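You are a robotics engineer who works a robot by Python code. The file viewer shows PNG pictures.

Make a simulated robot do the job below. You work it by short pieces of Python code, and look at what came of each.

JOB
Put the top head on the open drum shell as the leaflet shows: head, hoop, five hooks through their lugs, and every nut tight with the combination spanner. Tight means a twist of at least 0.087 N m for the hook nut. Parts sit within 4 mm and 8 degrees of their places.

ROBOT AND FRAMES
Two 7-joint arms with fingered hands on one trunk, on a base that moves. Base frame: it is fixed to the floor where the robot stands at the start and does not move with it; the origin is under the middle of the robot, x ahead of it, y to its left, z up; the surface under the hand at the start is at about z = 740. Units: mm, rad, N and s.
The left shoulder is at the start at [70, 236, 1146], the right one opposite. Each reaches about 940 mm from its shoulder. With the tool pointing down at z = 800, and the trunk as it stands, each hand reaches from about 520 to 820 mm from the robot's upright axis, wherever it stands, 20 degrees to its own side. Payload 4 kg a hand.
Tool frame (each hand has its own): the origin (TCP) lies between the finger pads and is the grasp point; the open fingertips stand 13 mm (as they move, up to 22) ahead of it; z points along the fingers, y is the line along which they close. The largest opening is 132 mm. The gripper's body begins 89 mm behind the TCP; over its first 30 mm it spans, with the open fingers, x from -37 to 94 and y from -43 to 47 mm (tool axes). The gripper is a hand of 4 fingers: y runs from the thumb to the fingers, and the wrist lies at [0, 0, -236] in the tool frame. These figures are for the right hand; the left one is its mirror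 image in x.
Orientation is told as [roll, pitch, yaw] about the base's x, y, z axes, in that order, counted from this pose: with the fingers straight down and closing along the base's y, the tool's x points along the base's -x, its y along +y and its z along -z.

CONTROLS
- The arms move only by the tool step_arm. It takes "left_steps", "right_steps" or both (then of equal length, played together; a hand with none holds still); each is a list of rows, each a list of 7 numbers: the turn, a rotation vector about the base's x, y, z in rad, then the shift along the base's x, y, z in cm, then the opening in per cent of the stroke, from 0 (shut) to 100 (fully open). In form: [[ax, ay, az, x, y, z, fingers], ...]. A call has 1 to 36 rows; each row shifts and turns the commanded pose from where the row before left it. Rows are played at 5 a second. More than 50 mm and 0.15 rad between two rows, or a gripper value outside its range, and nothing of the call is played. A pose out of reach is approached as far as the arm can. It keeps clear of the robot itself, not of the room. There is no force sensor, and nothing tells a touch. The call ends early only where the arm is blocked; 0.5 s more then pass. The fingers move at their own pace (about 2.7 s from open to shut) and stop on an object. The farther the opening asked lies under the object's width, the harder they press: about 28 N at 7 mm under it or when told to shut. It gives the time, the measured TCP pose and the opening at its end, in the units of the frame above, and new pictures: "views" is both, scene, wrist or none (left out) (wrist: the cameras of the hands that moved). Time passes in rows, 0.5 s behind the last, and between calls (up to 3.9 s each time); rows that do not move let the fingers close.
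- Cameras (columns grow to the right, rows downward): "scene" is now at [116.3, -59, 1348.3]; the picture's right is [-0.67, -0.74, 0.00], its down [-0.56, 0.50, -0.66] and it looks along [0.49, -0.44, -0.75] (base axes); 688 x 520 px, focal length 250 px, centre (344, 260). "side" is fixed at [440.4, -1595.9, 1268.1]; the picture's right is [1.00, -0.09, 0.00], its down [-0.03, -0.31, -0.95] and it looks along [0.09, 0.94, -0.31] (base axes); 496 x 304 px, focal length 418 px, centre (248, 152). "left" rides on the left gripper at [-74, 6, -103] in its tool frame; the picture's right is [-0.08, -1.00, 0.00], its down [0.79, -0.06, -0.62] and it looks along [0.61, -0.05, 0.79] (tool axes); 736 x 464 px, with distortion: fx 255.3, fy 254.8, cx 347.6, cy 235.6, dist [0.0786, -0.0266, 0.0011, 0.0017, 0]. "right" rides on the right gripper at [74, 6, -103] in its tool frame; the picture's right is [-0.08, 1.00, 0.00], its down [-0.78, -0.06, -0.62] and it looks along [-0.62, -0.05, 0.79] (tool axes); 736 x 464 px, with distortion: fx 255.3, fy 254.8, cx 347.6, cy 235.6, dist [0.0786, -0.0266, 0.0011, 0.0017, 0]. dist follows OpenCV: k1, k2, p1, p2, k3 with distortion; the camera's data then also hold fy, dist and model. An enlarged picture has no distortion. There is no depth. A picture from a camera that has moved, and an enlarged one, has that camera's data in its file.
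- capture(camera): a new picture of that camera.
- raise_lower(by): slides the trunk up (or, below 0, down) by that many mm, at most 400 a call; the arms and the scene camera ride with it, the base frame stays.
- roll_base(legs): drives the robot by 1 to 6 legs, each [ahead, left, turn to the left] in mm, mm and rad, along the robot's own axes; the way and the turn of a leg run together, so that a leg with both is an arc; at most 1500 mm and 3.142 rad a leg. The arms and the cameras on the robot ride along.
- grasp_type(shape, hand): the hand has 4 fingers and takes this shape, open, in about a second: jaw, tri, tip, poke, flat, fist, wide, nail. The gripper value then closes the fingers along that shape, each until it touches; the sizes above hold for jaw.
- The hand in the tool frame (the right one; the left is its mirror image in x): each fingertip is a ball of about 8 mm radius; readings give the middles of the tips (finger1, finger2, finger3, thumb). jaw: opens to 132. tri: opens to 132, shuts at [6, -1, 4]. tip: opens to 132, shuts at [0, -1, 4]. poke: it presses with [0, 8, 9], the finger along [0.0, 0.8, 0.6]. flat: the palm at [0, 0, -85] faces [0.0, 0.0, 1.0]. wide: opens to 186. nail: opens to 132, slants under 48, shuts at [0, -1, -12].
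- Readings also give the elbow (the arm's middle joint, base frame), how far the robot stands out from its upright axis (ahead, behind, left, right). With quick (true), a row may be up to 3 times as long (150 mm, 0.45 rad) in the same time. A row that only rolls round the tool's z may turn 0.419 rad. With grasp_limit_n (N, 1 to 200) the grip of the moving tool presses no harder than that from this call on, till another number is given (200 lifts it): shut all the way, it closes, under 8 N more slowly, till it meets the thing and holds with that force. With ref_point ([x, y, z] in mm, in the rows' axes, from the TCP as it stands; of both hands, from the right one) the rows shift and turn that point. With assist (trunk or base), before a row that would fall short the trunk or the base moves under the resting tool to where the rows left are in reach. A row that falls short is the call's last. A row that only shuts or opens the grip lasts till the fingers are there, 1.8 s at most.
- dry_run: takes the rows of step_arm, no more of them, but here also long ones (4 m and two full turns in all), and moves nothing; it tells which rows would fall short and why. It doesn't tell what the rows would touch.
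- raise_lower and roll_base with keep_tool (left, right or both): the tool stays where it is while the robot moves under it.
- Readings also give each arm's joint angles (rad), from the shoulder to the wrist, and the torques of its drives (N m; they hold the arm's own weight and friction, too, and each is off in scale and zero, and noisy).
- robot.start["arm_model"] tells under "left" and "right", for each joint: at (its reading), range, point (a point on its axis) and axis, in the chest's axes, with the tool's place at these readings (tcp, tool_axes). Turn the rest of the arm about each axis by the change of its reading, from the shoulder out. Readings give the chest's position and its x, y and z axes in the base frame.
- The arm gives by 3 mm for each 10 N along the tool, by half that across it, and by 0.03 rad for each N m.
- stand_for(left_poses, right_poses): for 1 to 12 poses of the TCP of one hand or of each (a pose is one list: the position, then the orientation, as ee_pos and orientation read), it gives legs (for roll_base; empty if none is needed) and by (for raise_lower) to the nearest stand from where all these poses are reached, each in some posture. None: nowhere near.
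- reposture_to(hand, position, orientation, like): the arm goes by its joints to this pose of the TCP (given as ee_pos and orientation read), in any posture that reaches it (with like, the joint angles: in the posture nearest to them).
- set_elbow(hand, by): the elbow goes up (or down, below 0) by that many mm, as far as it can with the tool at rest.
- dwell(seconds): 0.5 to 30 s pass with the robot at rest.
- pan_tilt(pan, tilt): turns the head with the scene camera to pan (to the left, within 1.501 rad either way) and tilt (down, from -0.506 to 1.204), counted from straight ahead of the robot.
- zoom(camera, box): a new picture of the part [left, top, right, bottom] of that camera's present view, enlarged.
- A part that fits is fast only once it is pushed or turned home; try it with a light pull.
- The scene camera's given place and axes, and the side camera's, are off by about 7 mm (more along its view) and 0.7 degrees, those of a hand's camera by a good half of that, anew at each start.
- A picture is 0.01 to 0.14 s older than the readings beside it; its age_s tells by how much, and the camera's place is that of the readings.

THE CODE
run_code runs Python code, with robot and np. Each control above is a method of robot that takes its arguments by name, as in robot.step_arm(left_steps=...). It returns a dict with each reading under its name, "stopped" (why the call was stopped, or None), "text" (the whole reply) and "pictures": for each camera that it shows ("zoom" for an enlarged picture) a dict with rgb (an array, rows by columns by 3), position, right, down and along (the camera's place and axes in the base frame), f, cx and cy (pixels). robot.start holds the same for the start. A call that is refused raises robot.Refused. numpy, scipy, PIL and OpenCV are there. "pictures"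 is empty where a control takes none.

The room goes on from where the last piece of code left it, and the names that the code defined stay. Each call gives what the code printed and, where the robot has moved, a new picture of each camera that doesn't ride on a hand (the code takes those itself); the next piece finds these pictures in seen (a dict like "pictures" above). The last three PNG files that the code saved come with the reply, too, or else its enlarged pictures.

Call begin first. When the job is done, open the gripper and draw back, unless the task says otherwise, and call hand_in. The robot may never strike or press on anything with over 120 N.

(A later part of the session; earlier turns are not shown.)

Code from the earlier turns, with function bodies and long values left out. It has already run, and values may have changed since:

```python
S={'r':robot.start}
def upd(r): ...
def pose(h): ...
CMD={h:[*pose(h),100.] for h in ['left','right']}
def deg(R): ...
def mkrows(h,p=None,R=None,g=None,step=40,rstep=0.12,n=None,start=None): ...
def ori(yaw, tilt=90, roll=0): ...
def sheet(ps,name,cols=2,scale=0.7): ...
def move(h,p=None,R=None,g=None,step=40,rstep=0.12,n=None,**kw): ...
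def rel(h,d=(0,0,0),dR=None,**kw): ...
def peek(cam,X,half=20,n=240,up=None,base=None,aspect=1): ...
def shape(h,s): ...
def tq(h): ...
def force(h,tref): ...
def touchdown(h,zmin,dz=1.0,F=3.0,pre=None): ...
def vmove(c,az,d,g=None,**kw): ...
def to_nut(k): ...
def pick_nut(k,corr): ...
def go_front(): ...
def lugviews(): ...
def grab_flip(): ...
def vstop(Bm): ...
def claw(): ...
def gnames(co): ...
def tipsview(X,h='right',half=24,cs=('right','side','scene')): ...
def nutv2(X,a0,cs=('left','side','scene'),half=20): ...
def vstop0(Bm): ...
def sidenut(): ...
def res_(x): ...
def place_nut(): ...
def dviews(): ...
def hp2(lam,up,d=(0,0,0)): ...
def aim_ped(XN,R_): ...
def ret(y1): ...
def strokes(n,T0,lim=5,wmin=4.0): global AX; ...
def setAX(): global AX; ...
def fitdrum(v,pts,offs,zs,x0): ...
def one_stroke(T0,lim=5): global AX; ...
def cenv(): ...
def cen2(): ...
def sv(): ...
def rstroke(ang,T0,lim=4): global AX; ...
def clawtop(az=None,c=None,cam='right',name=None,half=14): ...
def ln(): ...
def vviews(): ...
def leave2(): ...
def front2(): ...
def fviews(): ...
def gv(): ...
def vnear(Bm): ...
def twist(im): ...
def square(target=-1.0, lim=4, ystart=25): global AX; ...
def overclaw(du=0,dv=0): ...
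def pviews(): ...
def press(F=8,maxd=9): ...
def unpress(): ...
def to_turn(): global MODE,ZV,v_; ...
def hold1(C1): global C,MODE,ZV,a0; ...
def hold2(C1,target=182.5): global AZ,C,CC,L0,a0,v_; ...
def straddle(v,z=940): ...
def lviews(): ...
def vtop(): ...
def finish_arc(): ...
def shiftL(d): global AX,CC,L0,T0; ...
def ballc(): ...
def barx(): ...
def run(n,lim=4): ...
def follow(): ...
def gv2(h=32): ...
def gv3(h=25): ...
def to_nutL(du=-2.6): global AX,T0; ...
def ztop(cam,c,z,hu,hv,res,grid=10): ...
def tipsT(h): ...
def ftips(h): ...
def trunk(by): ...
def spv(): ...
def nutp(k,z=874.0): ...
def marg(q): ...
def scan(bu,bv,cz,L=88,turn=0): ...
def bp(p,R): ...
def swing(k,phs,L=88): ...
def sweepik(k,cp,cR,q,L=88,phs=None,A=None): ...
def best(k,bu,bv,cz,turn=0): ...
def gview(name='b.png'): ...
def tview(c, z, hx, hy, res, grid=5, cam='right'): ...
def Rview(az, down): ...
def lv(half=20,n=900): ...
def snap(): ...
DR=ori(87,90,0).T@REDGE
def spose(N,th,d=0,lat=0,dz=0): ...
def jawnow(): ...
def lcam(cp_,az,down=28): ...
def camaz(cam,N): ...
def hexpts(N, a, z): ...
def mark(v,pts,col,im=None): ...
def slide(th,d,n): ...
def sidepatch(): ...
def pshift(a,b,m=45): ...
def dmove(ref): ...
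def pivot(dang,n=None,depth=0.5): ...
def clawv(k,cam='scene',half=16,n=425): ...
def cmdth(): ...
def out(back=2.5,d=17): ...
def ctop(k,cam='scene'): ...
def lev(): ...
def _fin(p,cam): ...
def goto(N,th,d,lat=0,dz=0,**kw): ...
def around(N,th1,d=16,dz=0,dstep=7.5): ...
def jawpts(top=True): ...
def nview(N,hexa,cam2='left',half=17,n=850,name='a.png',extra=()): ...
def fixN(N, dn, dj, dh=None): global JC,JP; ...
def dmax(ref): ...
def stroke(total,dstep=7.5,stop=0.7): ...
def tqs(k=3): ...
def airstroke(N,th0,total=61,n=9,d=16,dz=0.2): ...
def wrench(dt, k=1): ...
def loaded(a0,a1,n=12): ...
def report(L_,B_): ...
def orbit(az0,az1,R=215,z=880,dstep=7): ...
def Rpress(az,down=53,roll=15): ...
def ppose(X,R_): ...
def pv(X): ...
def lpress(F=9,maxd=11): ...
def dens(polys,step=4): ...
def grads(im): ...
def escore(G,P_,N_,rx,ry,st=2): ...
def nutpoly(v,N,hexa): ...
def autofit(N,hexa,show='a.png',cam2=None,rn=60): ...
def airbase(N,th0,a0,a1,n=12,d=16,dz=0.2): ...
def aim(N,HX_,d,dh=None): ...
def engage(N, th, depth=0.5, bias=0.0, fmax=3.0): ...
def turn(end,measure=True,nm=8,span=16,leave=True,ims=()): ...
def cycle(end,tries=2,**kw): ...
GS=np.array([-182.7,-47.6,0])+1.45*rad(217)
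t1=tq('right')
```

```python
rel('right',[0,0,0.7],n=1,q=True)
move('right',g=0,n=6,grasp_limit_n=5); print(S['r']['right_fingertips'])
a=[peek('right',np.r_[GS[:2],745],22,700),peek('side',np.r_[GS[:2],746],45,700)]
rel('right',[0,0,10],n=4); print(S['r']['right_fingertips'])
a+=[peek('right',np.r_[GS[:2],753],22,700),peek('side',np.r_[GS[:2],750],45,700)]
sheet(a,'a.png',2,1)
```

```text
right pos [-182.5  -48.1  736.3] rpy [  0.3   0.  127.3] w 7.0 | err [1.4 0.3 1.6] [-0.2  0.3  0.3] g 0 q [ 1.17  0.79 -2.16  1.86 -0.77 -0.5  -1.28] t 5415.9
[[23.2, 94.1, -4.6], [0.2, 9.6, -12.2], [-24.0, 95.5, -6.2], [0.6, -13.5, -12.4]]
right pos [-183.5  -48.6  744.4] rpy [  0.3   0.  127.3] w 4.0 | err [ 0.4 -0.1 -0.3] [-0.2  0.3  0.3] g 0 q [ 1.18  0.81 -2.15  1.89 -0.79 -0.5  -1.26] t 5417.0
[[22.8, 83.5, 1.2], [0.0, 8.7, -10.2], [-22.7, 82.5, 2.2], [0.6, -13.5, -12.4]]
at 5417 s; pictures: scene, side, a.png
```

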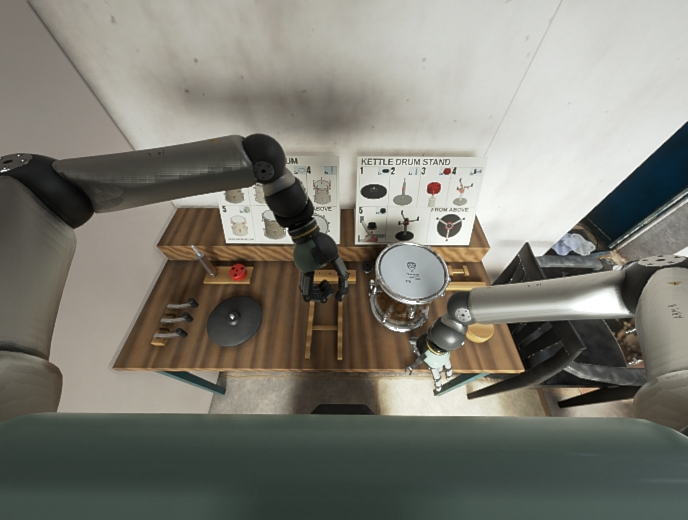

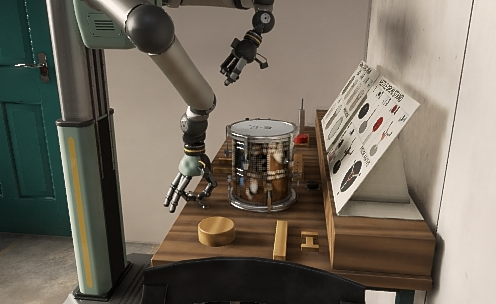

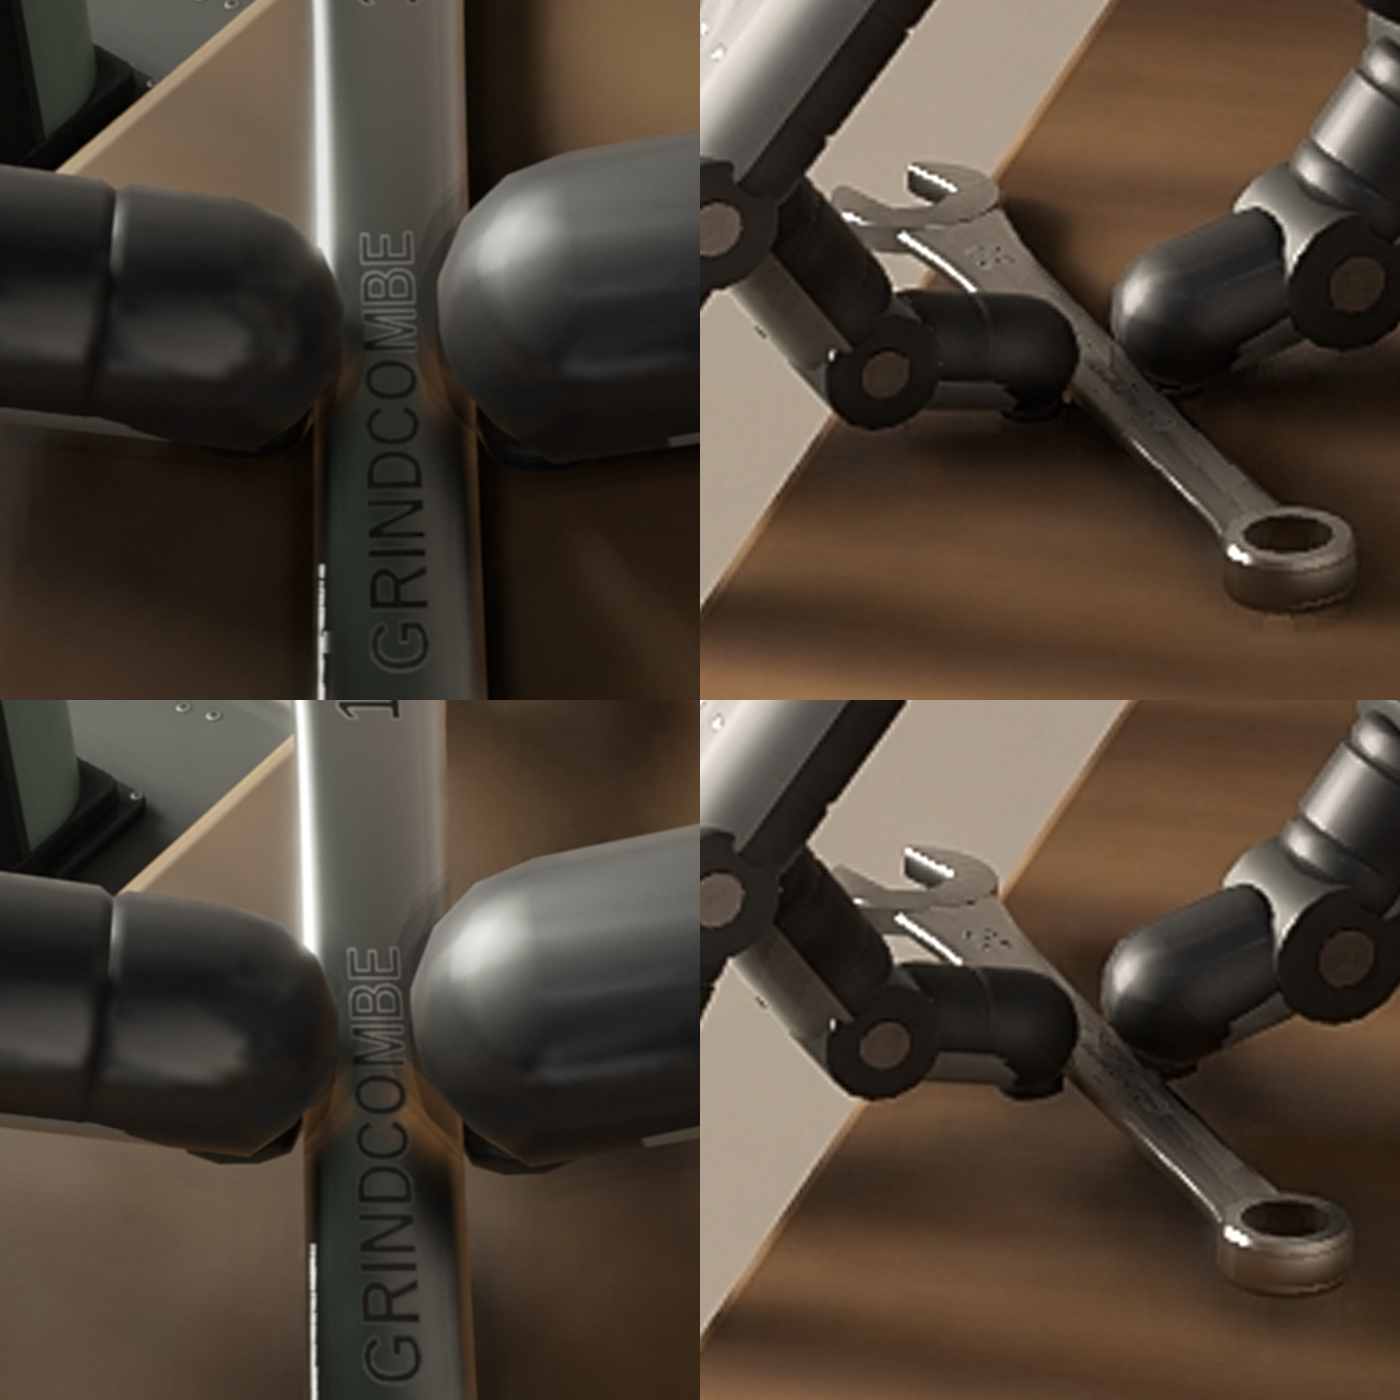

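```python
upd(robot.dwell(seconds=3)); print(S['r']['right_fingertips'],S['r']['right_grip_width'])
a=[peek('right',np.r_[GS[:2],753],22,600),peek('side',np.r_[GS[:2],750],45,600)]
move('right',[-170,-30,748],ori(120),step=8)
move('right',[-168,90,750],ori(100),step=12,rstep=0.05)
p_=pose('right')[0]; print(S['r']['right_fingertips'])
a+=[peek('right',p_+[0,0,6],22,600),peek('side',p_+[0,0,6],70,600)]
sheet(a,'a.png',2,1)
```

```text
[[23.7, 82.1, 2.0], [0.0, 8.7, -10.2], [-22.7, 82.5, 2.2], [0.6, -13.5, -12.4]] 4.0
right pos [-167.9  -30.6  747.4] rpy [  0.4  -0.2 120.4] w 4.1 | err [ 2.1 -0.6 -0.6] [-0.1  0.4  0.4] g 0 q [ 1.18  0.76 -2.1   1.86 -0.84 -0.48 -1.11] t 5421.1
right pos [-165.8   88.7  751.1] rpy [  0.4   0.1 100.1] w 4.1 | err [ 2.2 -1.3  1.1] [-0.2  0.4  0.1] g 0 q [ 1.1   0.46 -1.96  1.78 -1.04 -0.53 -0.49] t 5424.4
[[23.7, 82.1, 2.0], [0.0, 8.7, -10.2], [-22.7, 82.5, 2.2], [-0.5, -14.0, -11.9]]
at 5424 s; pictures: scene, side, a.png
```

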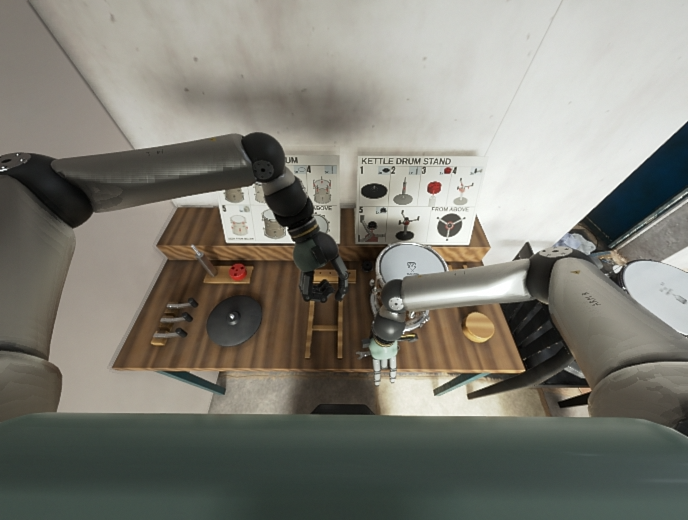

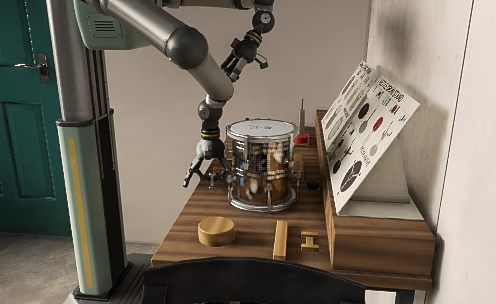

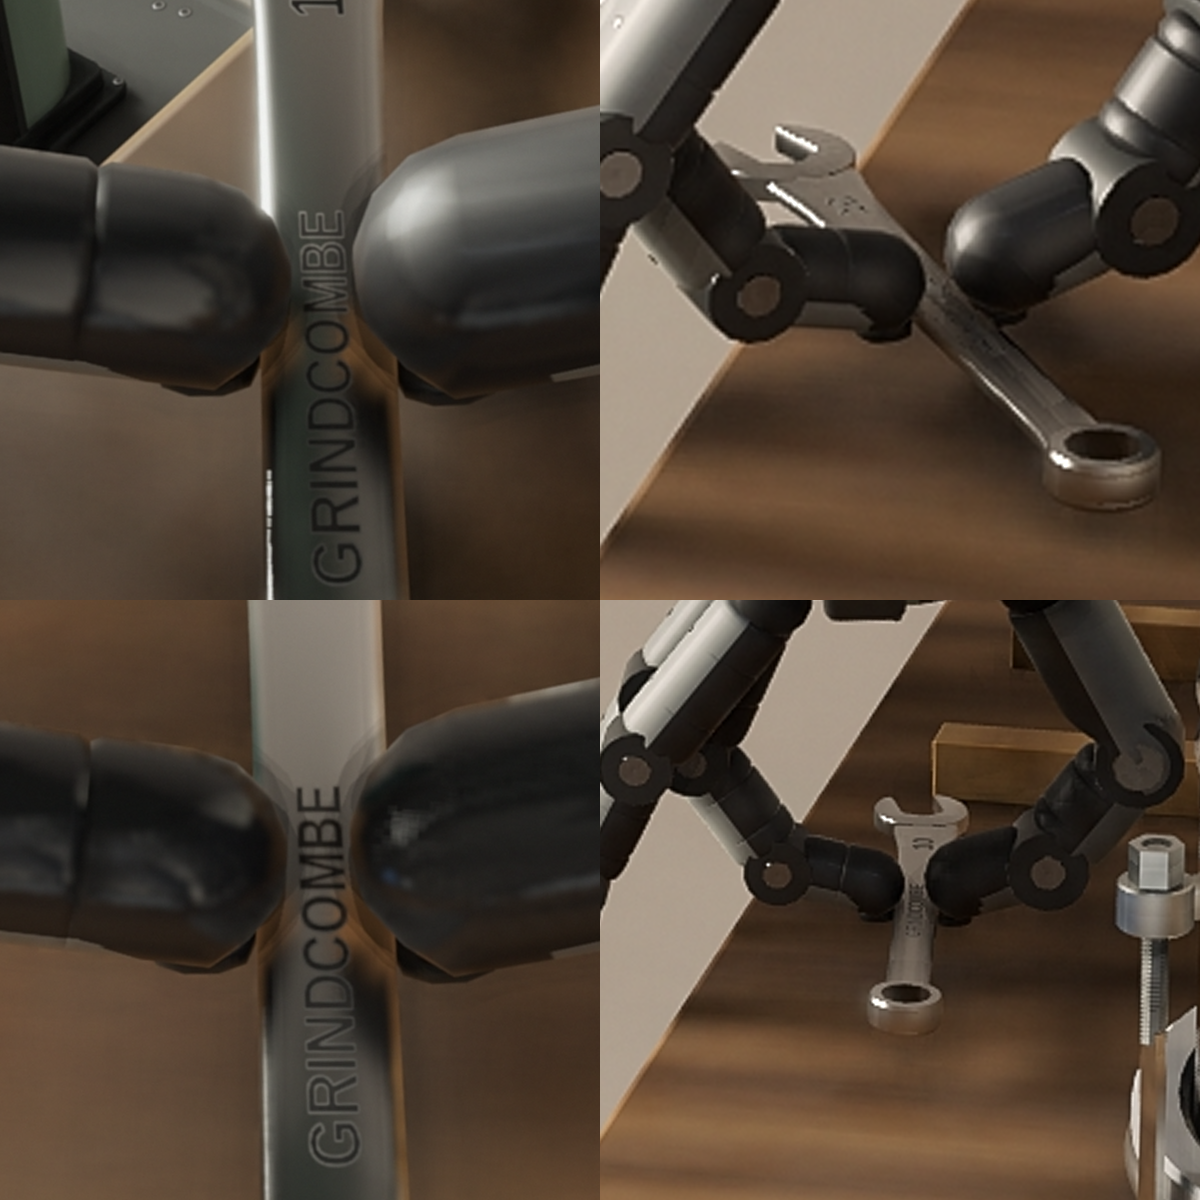

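```python
move('left',[-100,480,1020],None,step=40)
RVL=Rview(270,30); print(deg(RVL))
rows,_=mkrows('left',[-20,450,900],RVL); d=robot.dry_run(left_steps=rows); print(len(rows),d['text'][:400])
```

```text
left pos [-101.   480.  1019.6] rpy [-11.3  35.8  23.3] w 0.0 | err [-1.  -0.  -0.4] [-0.3  0.1  0. ] g 100 q [ 1.82  0.94 -2.14  1.66 -1.3   0.75 -2.02] t 5426.4
[ 0. 60. 90.]
10 every row is in reach
left fingertips at the last pose, as now bent (base frame): [[667.0, 36.0, 896.0], [664.0, 25.0, 916.0], [662.0, 14.0, 936.0], [668.0, -8.0, 898.0]]
at 5426 s; pictures: scene, side
```

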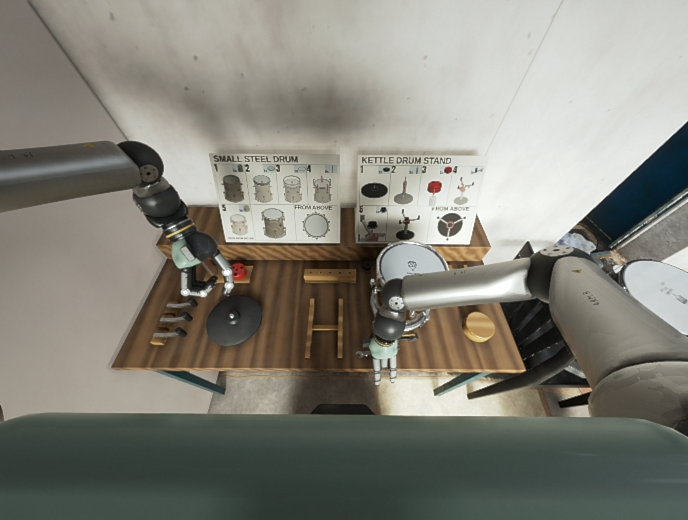

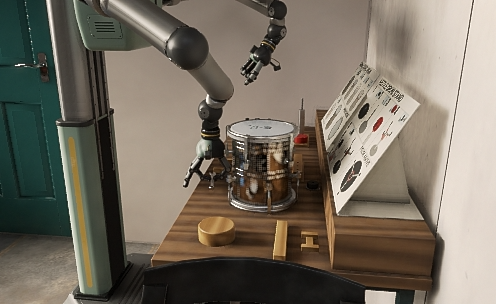

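```python
shape('left','jaw')
move('left',[-20,400,920],RVL,step=30,rstep=0.1); print({k:S['r'][k] for k in S['r'] if 'elbow' in k or 'stand' in k})
move('right',[-165,110,778],ori(95),step=8)
move('right',[-150,250,778],ori(90),step=12)
move('right',[-27,254,775],ori(90),step=12)
p_=pose('right')[0]
sheet([ztop('right',(-27,254),779,45,80,0.2,10),ztop('right',(-27,254),756,45,80,0.2,10),peek('left',p_+[0,0,0],80,800,aspect=1)],'a.png',2,1)
```

```text
left pos [-21.2 399.1 920.7] rpy [-0.1 60.  89.9] w 131.7 | err [-1.2 -0.9  0.7] [-0.  -0.  -0.1] g 100 q [ 1.07  1.06 -1.63  1.5  -0.57  0.75 -1.03] t 5430.8
{'left_elbow': [480.5, 320.2, 1250.2], 'right_elbow': [394.2, -572.5, 1193.8], 'stands out': [584.0, 288.0, 592.0, 439.0]}
right pos [-163.   110.3  778.3] rpy [ 0.6  0.3 95.4] w 4.1 | err [2.  0.3 0.3] [-0.4  0.6  0.4] g 0 q [ 1.13  0.43 -1.91  1.82 -1.15 -0.5  -0.31] t 5432.2
right pos [-148.1  251.3  777.4] rpy [ 0.1  0.3 90.3] w 4.0 | err [ 1.9  1.3 -0.6] [-0.3  0.1  0.3] g 0 q [ 1.09  0.04 -1.83  1.48 -1.25 -0.45 -0.14] t 5435.2
right pos [-24.9 253.8 775.3] rpy [ 0.1  0.3 90.3] w 4.0 | err [ 2.1 -0.2  0.3] [-0.3  0.1  0.3] g 0 q [ 1.16 -0.08 -1.83  1.   -1.16 -0.23 -0.49] t 5438.2
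at 5438 s; pictures: scene, side, a.png
```

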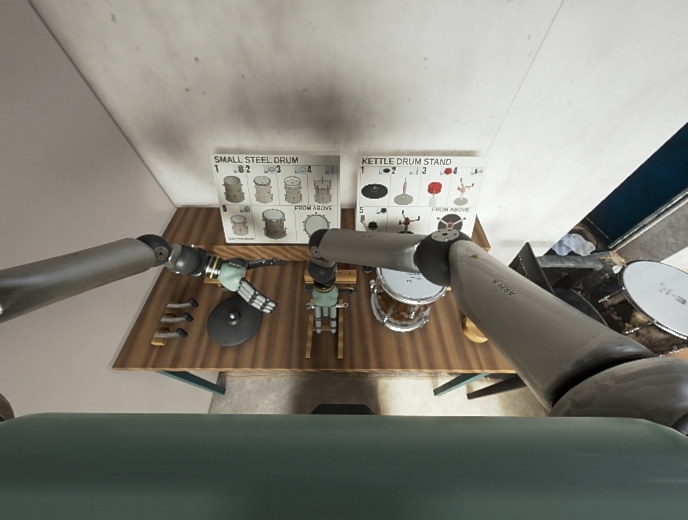

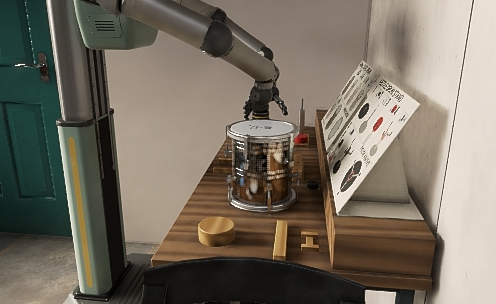

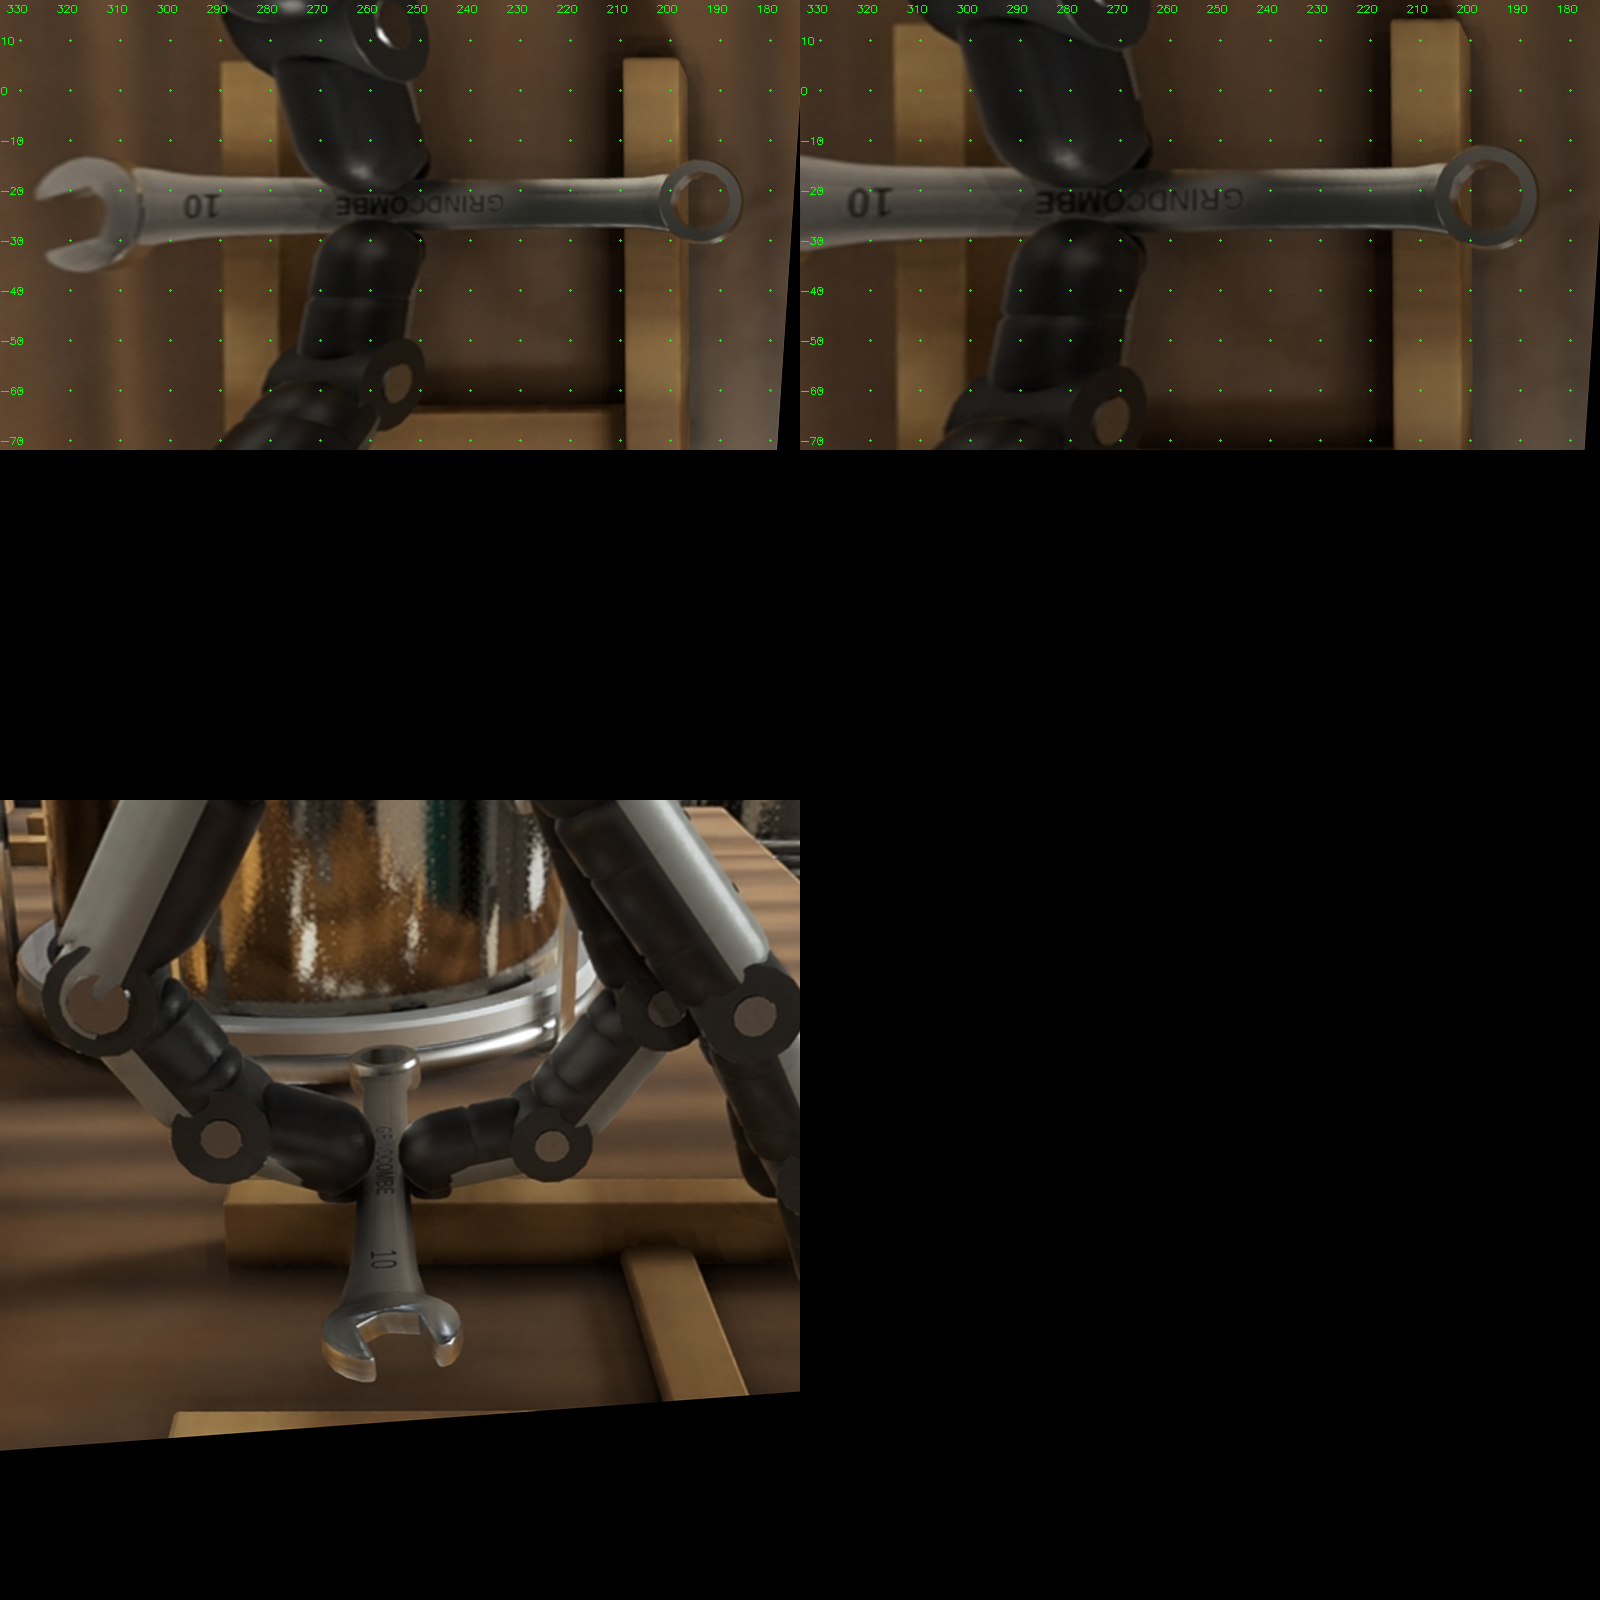

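```python
move('left',[-10,385,830],RVL,step=20)
move('right',[-18,252.5,760],None,step=6)
p_=pose('right')[0]
a=[peek('left',p_+[0,20,0],45,800)]
move('right',[-18,252.5,754],None,step=2)
a+=[peek('left',p_+[0,20,0],45,800)]
sheet(a,'a.png',2,1)
```

```text
left pos [-12.1 383.5 829.6] rpy [-0.1 60.  89.9] w 131.7 | err [-2.1 -1.5 -0.4] [-0.  -0.  -0.1] g 100 q [ 0.95  0.85 -1.68  1.2  -0.48  0.81 -1.12] t 5439.8
right pos [-15.9 251.8 759.8] rpy [ 0.1  0.3 90.3] w 4.0 | err [ 2.1 -0.7 -0.2] [-0.3  0.1  0.3] g 0 q [ 1.13 -0.1  -1.85  0.91 -1.13 -0.21 -0.54] t 5440.8
right pos [-16.2 251.9 754.2] rpy [ 0.1  0.3 90.3] w 4.0 | err [ 1.8 -0.6  0.2] [-0.3  0.1  0.3] g 0 q [ 1.13 -0.11 -1.86  0.88 -1.12 -0.2  -0.56] t 5441.8
at 5442 s; pictures: scene, side, a.png
```

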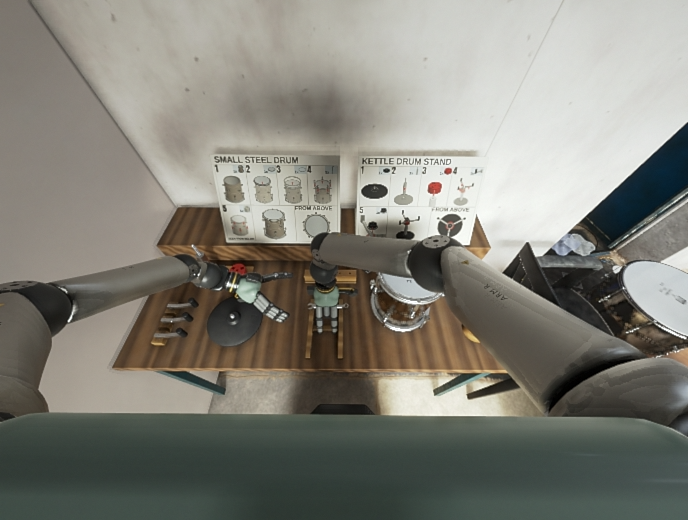

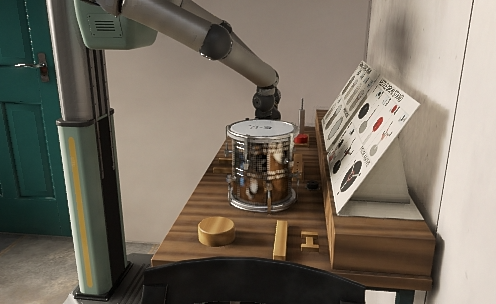

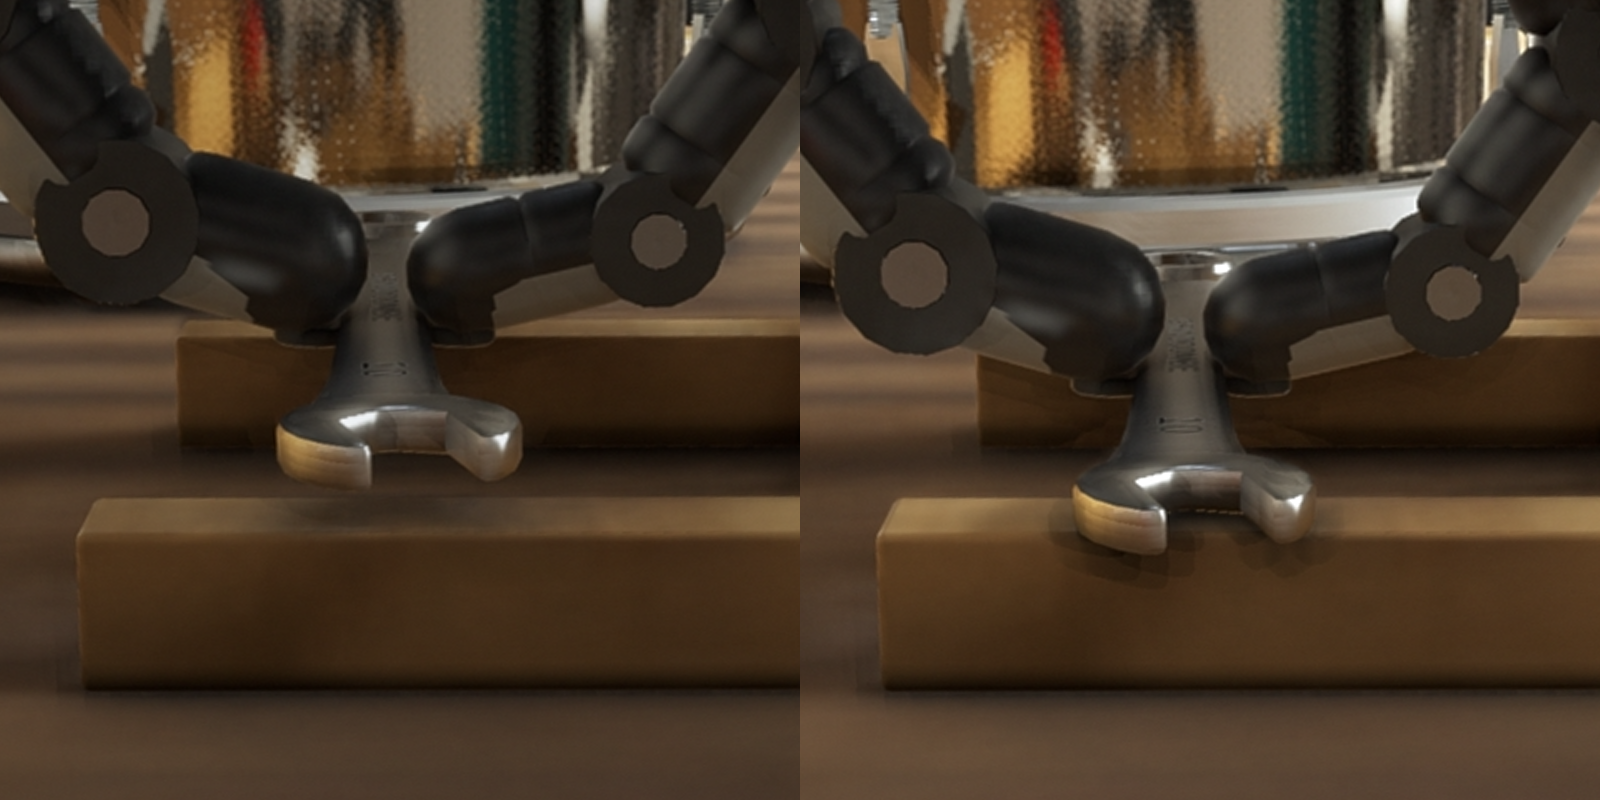

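```python
move('right',[-18,252.5,751.6],None,step=1.2)
a=[peek('left',p_+[0,20,0],45,700)]
move('right',g=15,n=5,grasp_limit_n=8)
a+=[peek('left',p_+[0,20,0],45,700)]
rel('right',[0,0,45],step=10)
shape('right','jaw'); move('right',g=20)
a+=[peek('left',p_+[0,20,0],45,700),ztop('right',(-14,254),758,40,75,0.215,10)]
sheet(a,'a.png',2,1)
```

```text
right pos [-15.8 252.5 752.1] rpy [ 0.1  0.2 90.3] w 3.8 | err [ 2.2 -0.   0.5] [-0.2  0.1  0.3] g 0 q [ 1.12 -0.12 -1.86  0.88 -1.11 -0.2  -0.56] t 5442.5
right pos [-15.7 251.8 751.3] rpy [ 0.1  0.3 90.3] w 20.5 | err [ 2.3 -0.7 -0.3] [-0.3  0.1  0.3] g 15 q [ 1.12 -0.12 -1.86  0.87 -1.11 -0.2  -0.56] t 5444.6
right pos [-15.5 251.9 796.3] rpy [ 0.1  0.2 90.3] w 20.5 | err [ 2.5 -0.6 -0.3] [-0.2  0.1  0.3] g 15 q [ 1.19 -0.06 -1.8   1.03 -1.2  -0.22 -0.48] t 5446.0
right pos [-15.7 252.1 796. ] rpy [ 0.1  0.3 90.3] w 27.4 | err [ 2.3 -0.4 -0.6] [-0.3  0.1  0.3] g 20 q [ 1.19 -0.06 -1.8   1.03 -1.2  -0.22 -0.48] t 5449.8
at 5450 s; pictures: scene, side, a.png
```

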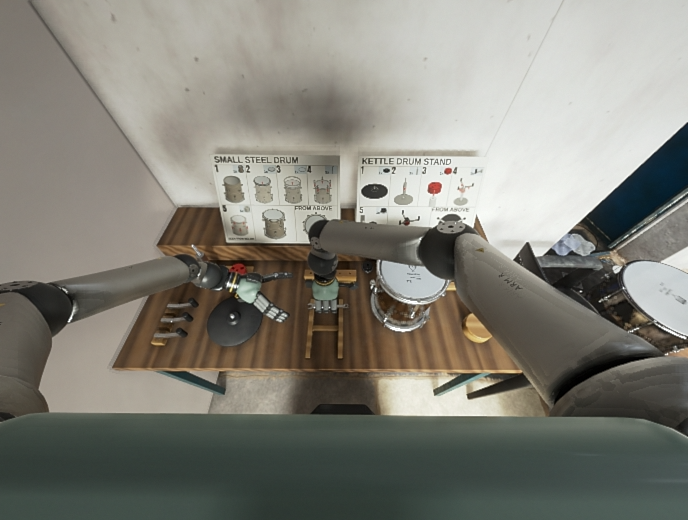

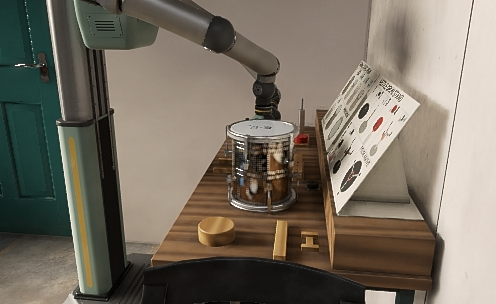

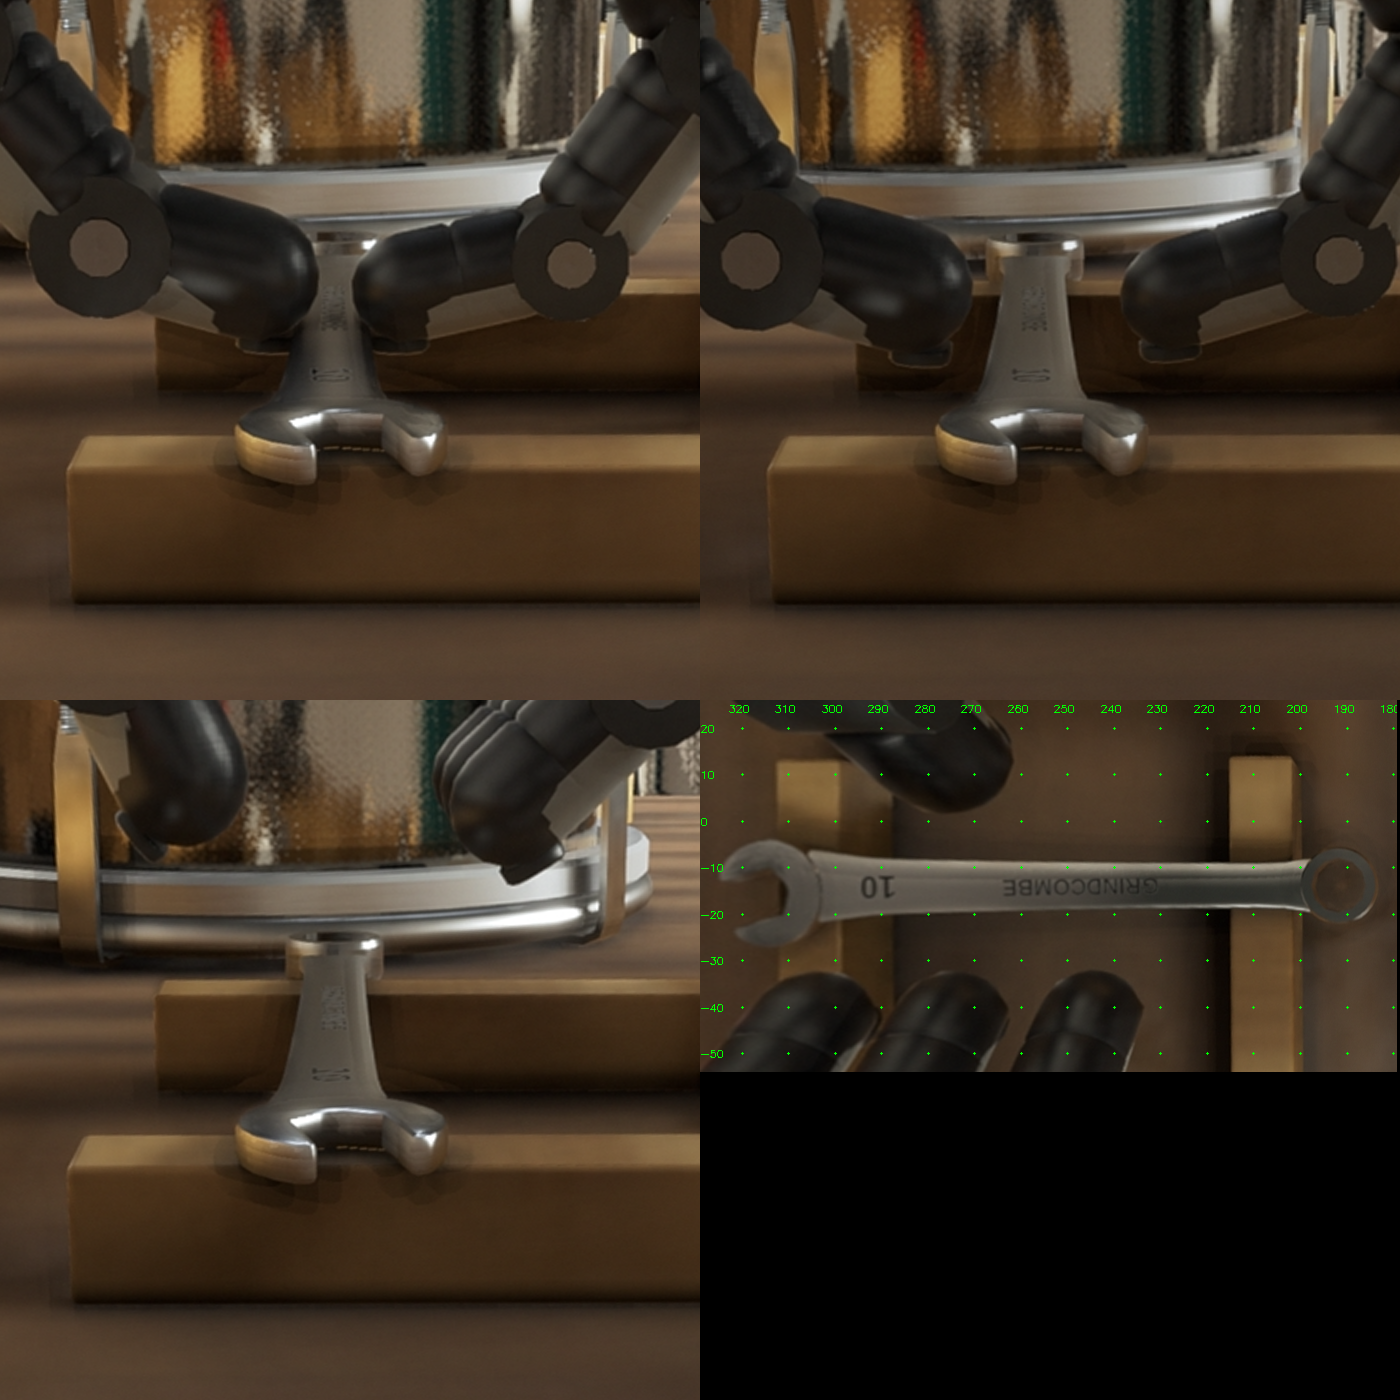

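```python
REDGE=ori(89.7)@DR
move('right',[-17,247.5,775],REDGE,14,step=10)
move('right',[-17,247.5,763.4],REDGE,14,step=4)
print(ftips('right').round(1))
p_=pose('right')[0]
sheet([lv(20,800),peek('right',p_+[0,0,-5],35,800)],'a.png',2,1)
```

```text
right pos [-15.6 247.8 773.5] rpy [ 5.4  0.  89.9] w 19.5 | err [ 1.4  0.3 -1.5] [0.  0.4 0.2] g 14 q [ 1.16 -0.13 -1.82  0.82 -1.2  -0.1  -0.6 ] t 5450.9
right pos [-14.9 246.8 763.2] rpy [ 5.2  0.  89.9] w 18.0 | err [ 2.1 -0.7 -0.2] [0.  0.2 0.2] g 14 q [ 1.14 -0.15 -1.84  0.77 -1.18 -0.09 -0.62] t 5452.2
[[-32.8 224.5 759.4]
 [-32.3 246.7 760. ]
 [-32.1 269.4 759.3]
 [  4.2 246.7 757.7]]
at 5452 s; pictures: scene, side, a.png
```

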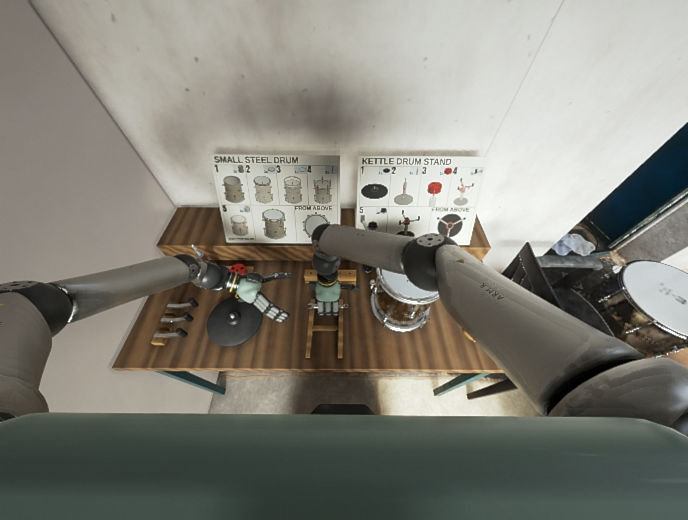

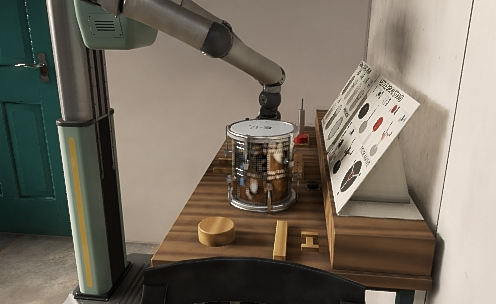

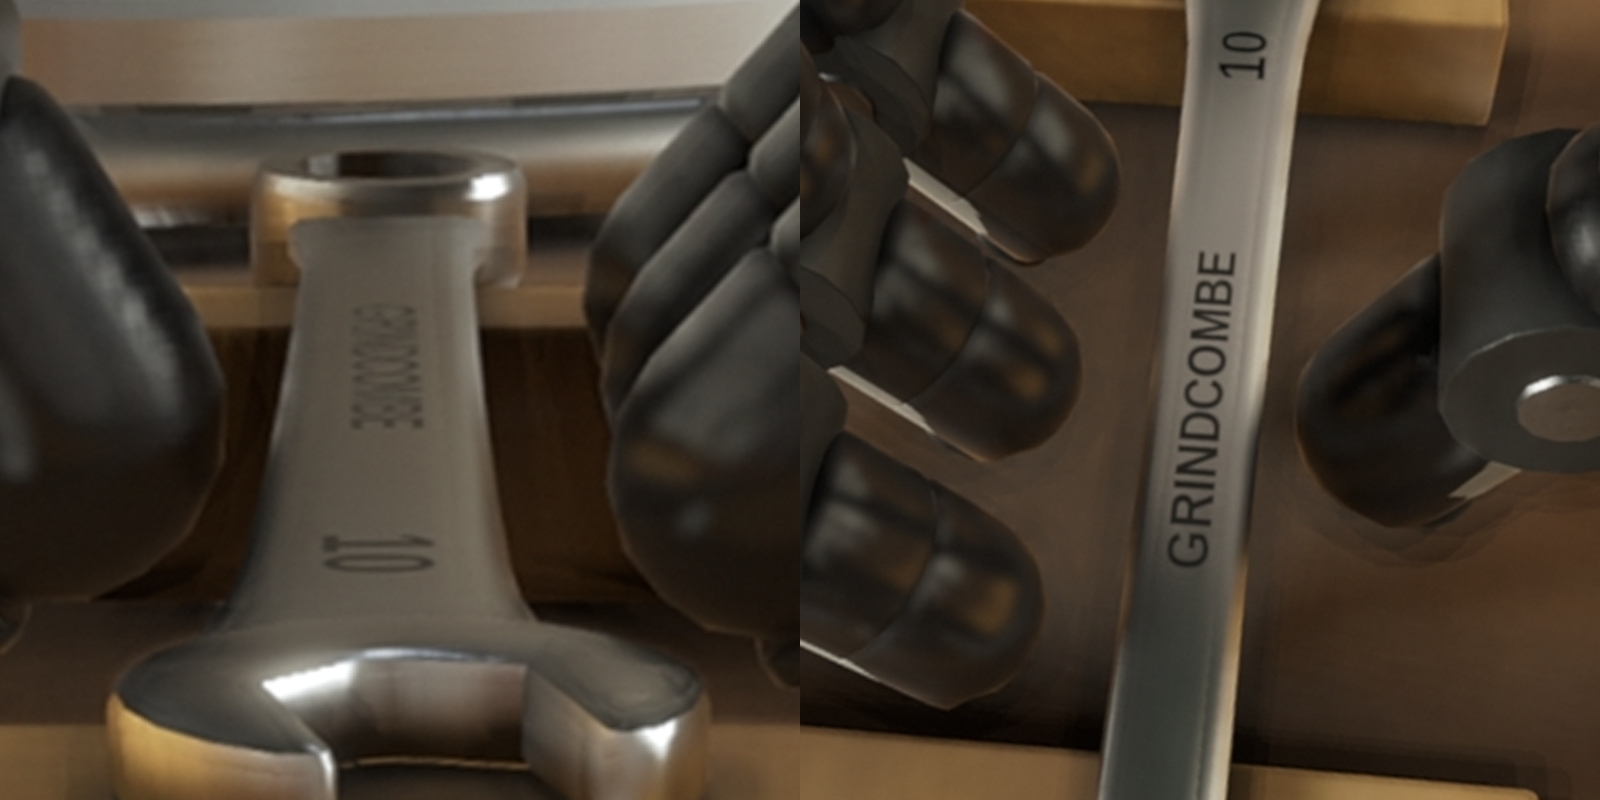

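```python
move('right',[-15.6,247.5,762.5],REDGE,14,n=2)
move('right',g=0,n=6,grasp_limit_n=8); print(ftips('right').round(1))
a=[lv(20,800)]
move('right',g=0,n=5,grasp_limit_n=16); print(ftips('right').round(1))
a+=[lv(20,800)]
sheet(a,'a.png',2,1)
```

```text
right pos [-13.1 247.6 762.8] rpy [ 5.2  0.  89.9] w 18.0 | err [2.5 0.1 0.3] [0.  0.2 0.2] g 14 q [ 1.13 -0.15 -1.84  0.75 -1.18 -0.08 -0.63] t 5452.7
right pos [-13.2 247.7 762.7] rpy [ 5.2  0.1 89.9] w 7.6 | err [2.4 0.2 0.2] [-0.1  0.2  0.2] g 0 q [ 1.13 -0.15 -1.84  0.75 -1.18 -0.08 -0.63] t 5454.5
[[-25.8 225.6 759. ]
 [-25.9 247.2 758.6]
 [-26.7 271.2 758.6]
 [ -1.7 248.1 758.4]]
right pos [-13.3 247.8 762.7] rpy [ 5.2  0.  89.9] w 6.9 | err [2.3 0.3 0.2] [0.  0.2 0.2] g 0 q [ 1.13 -0.15 -1.84  0.75 -1.18 -0.08 -0.63] t 5455.6
[[-24.8 224.8 758.2]
 [-24.8 248.3 758.3]
 [-25.8 270.9 759. ]
 [ -1.7 248.2 758.4]]
at 5456 s; pictures: scene, side, a.png
```

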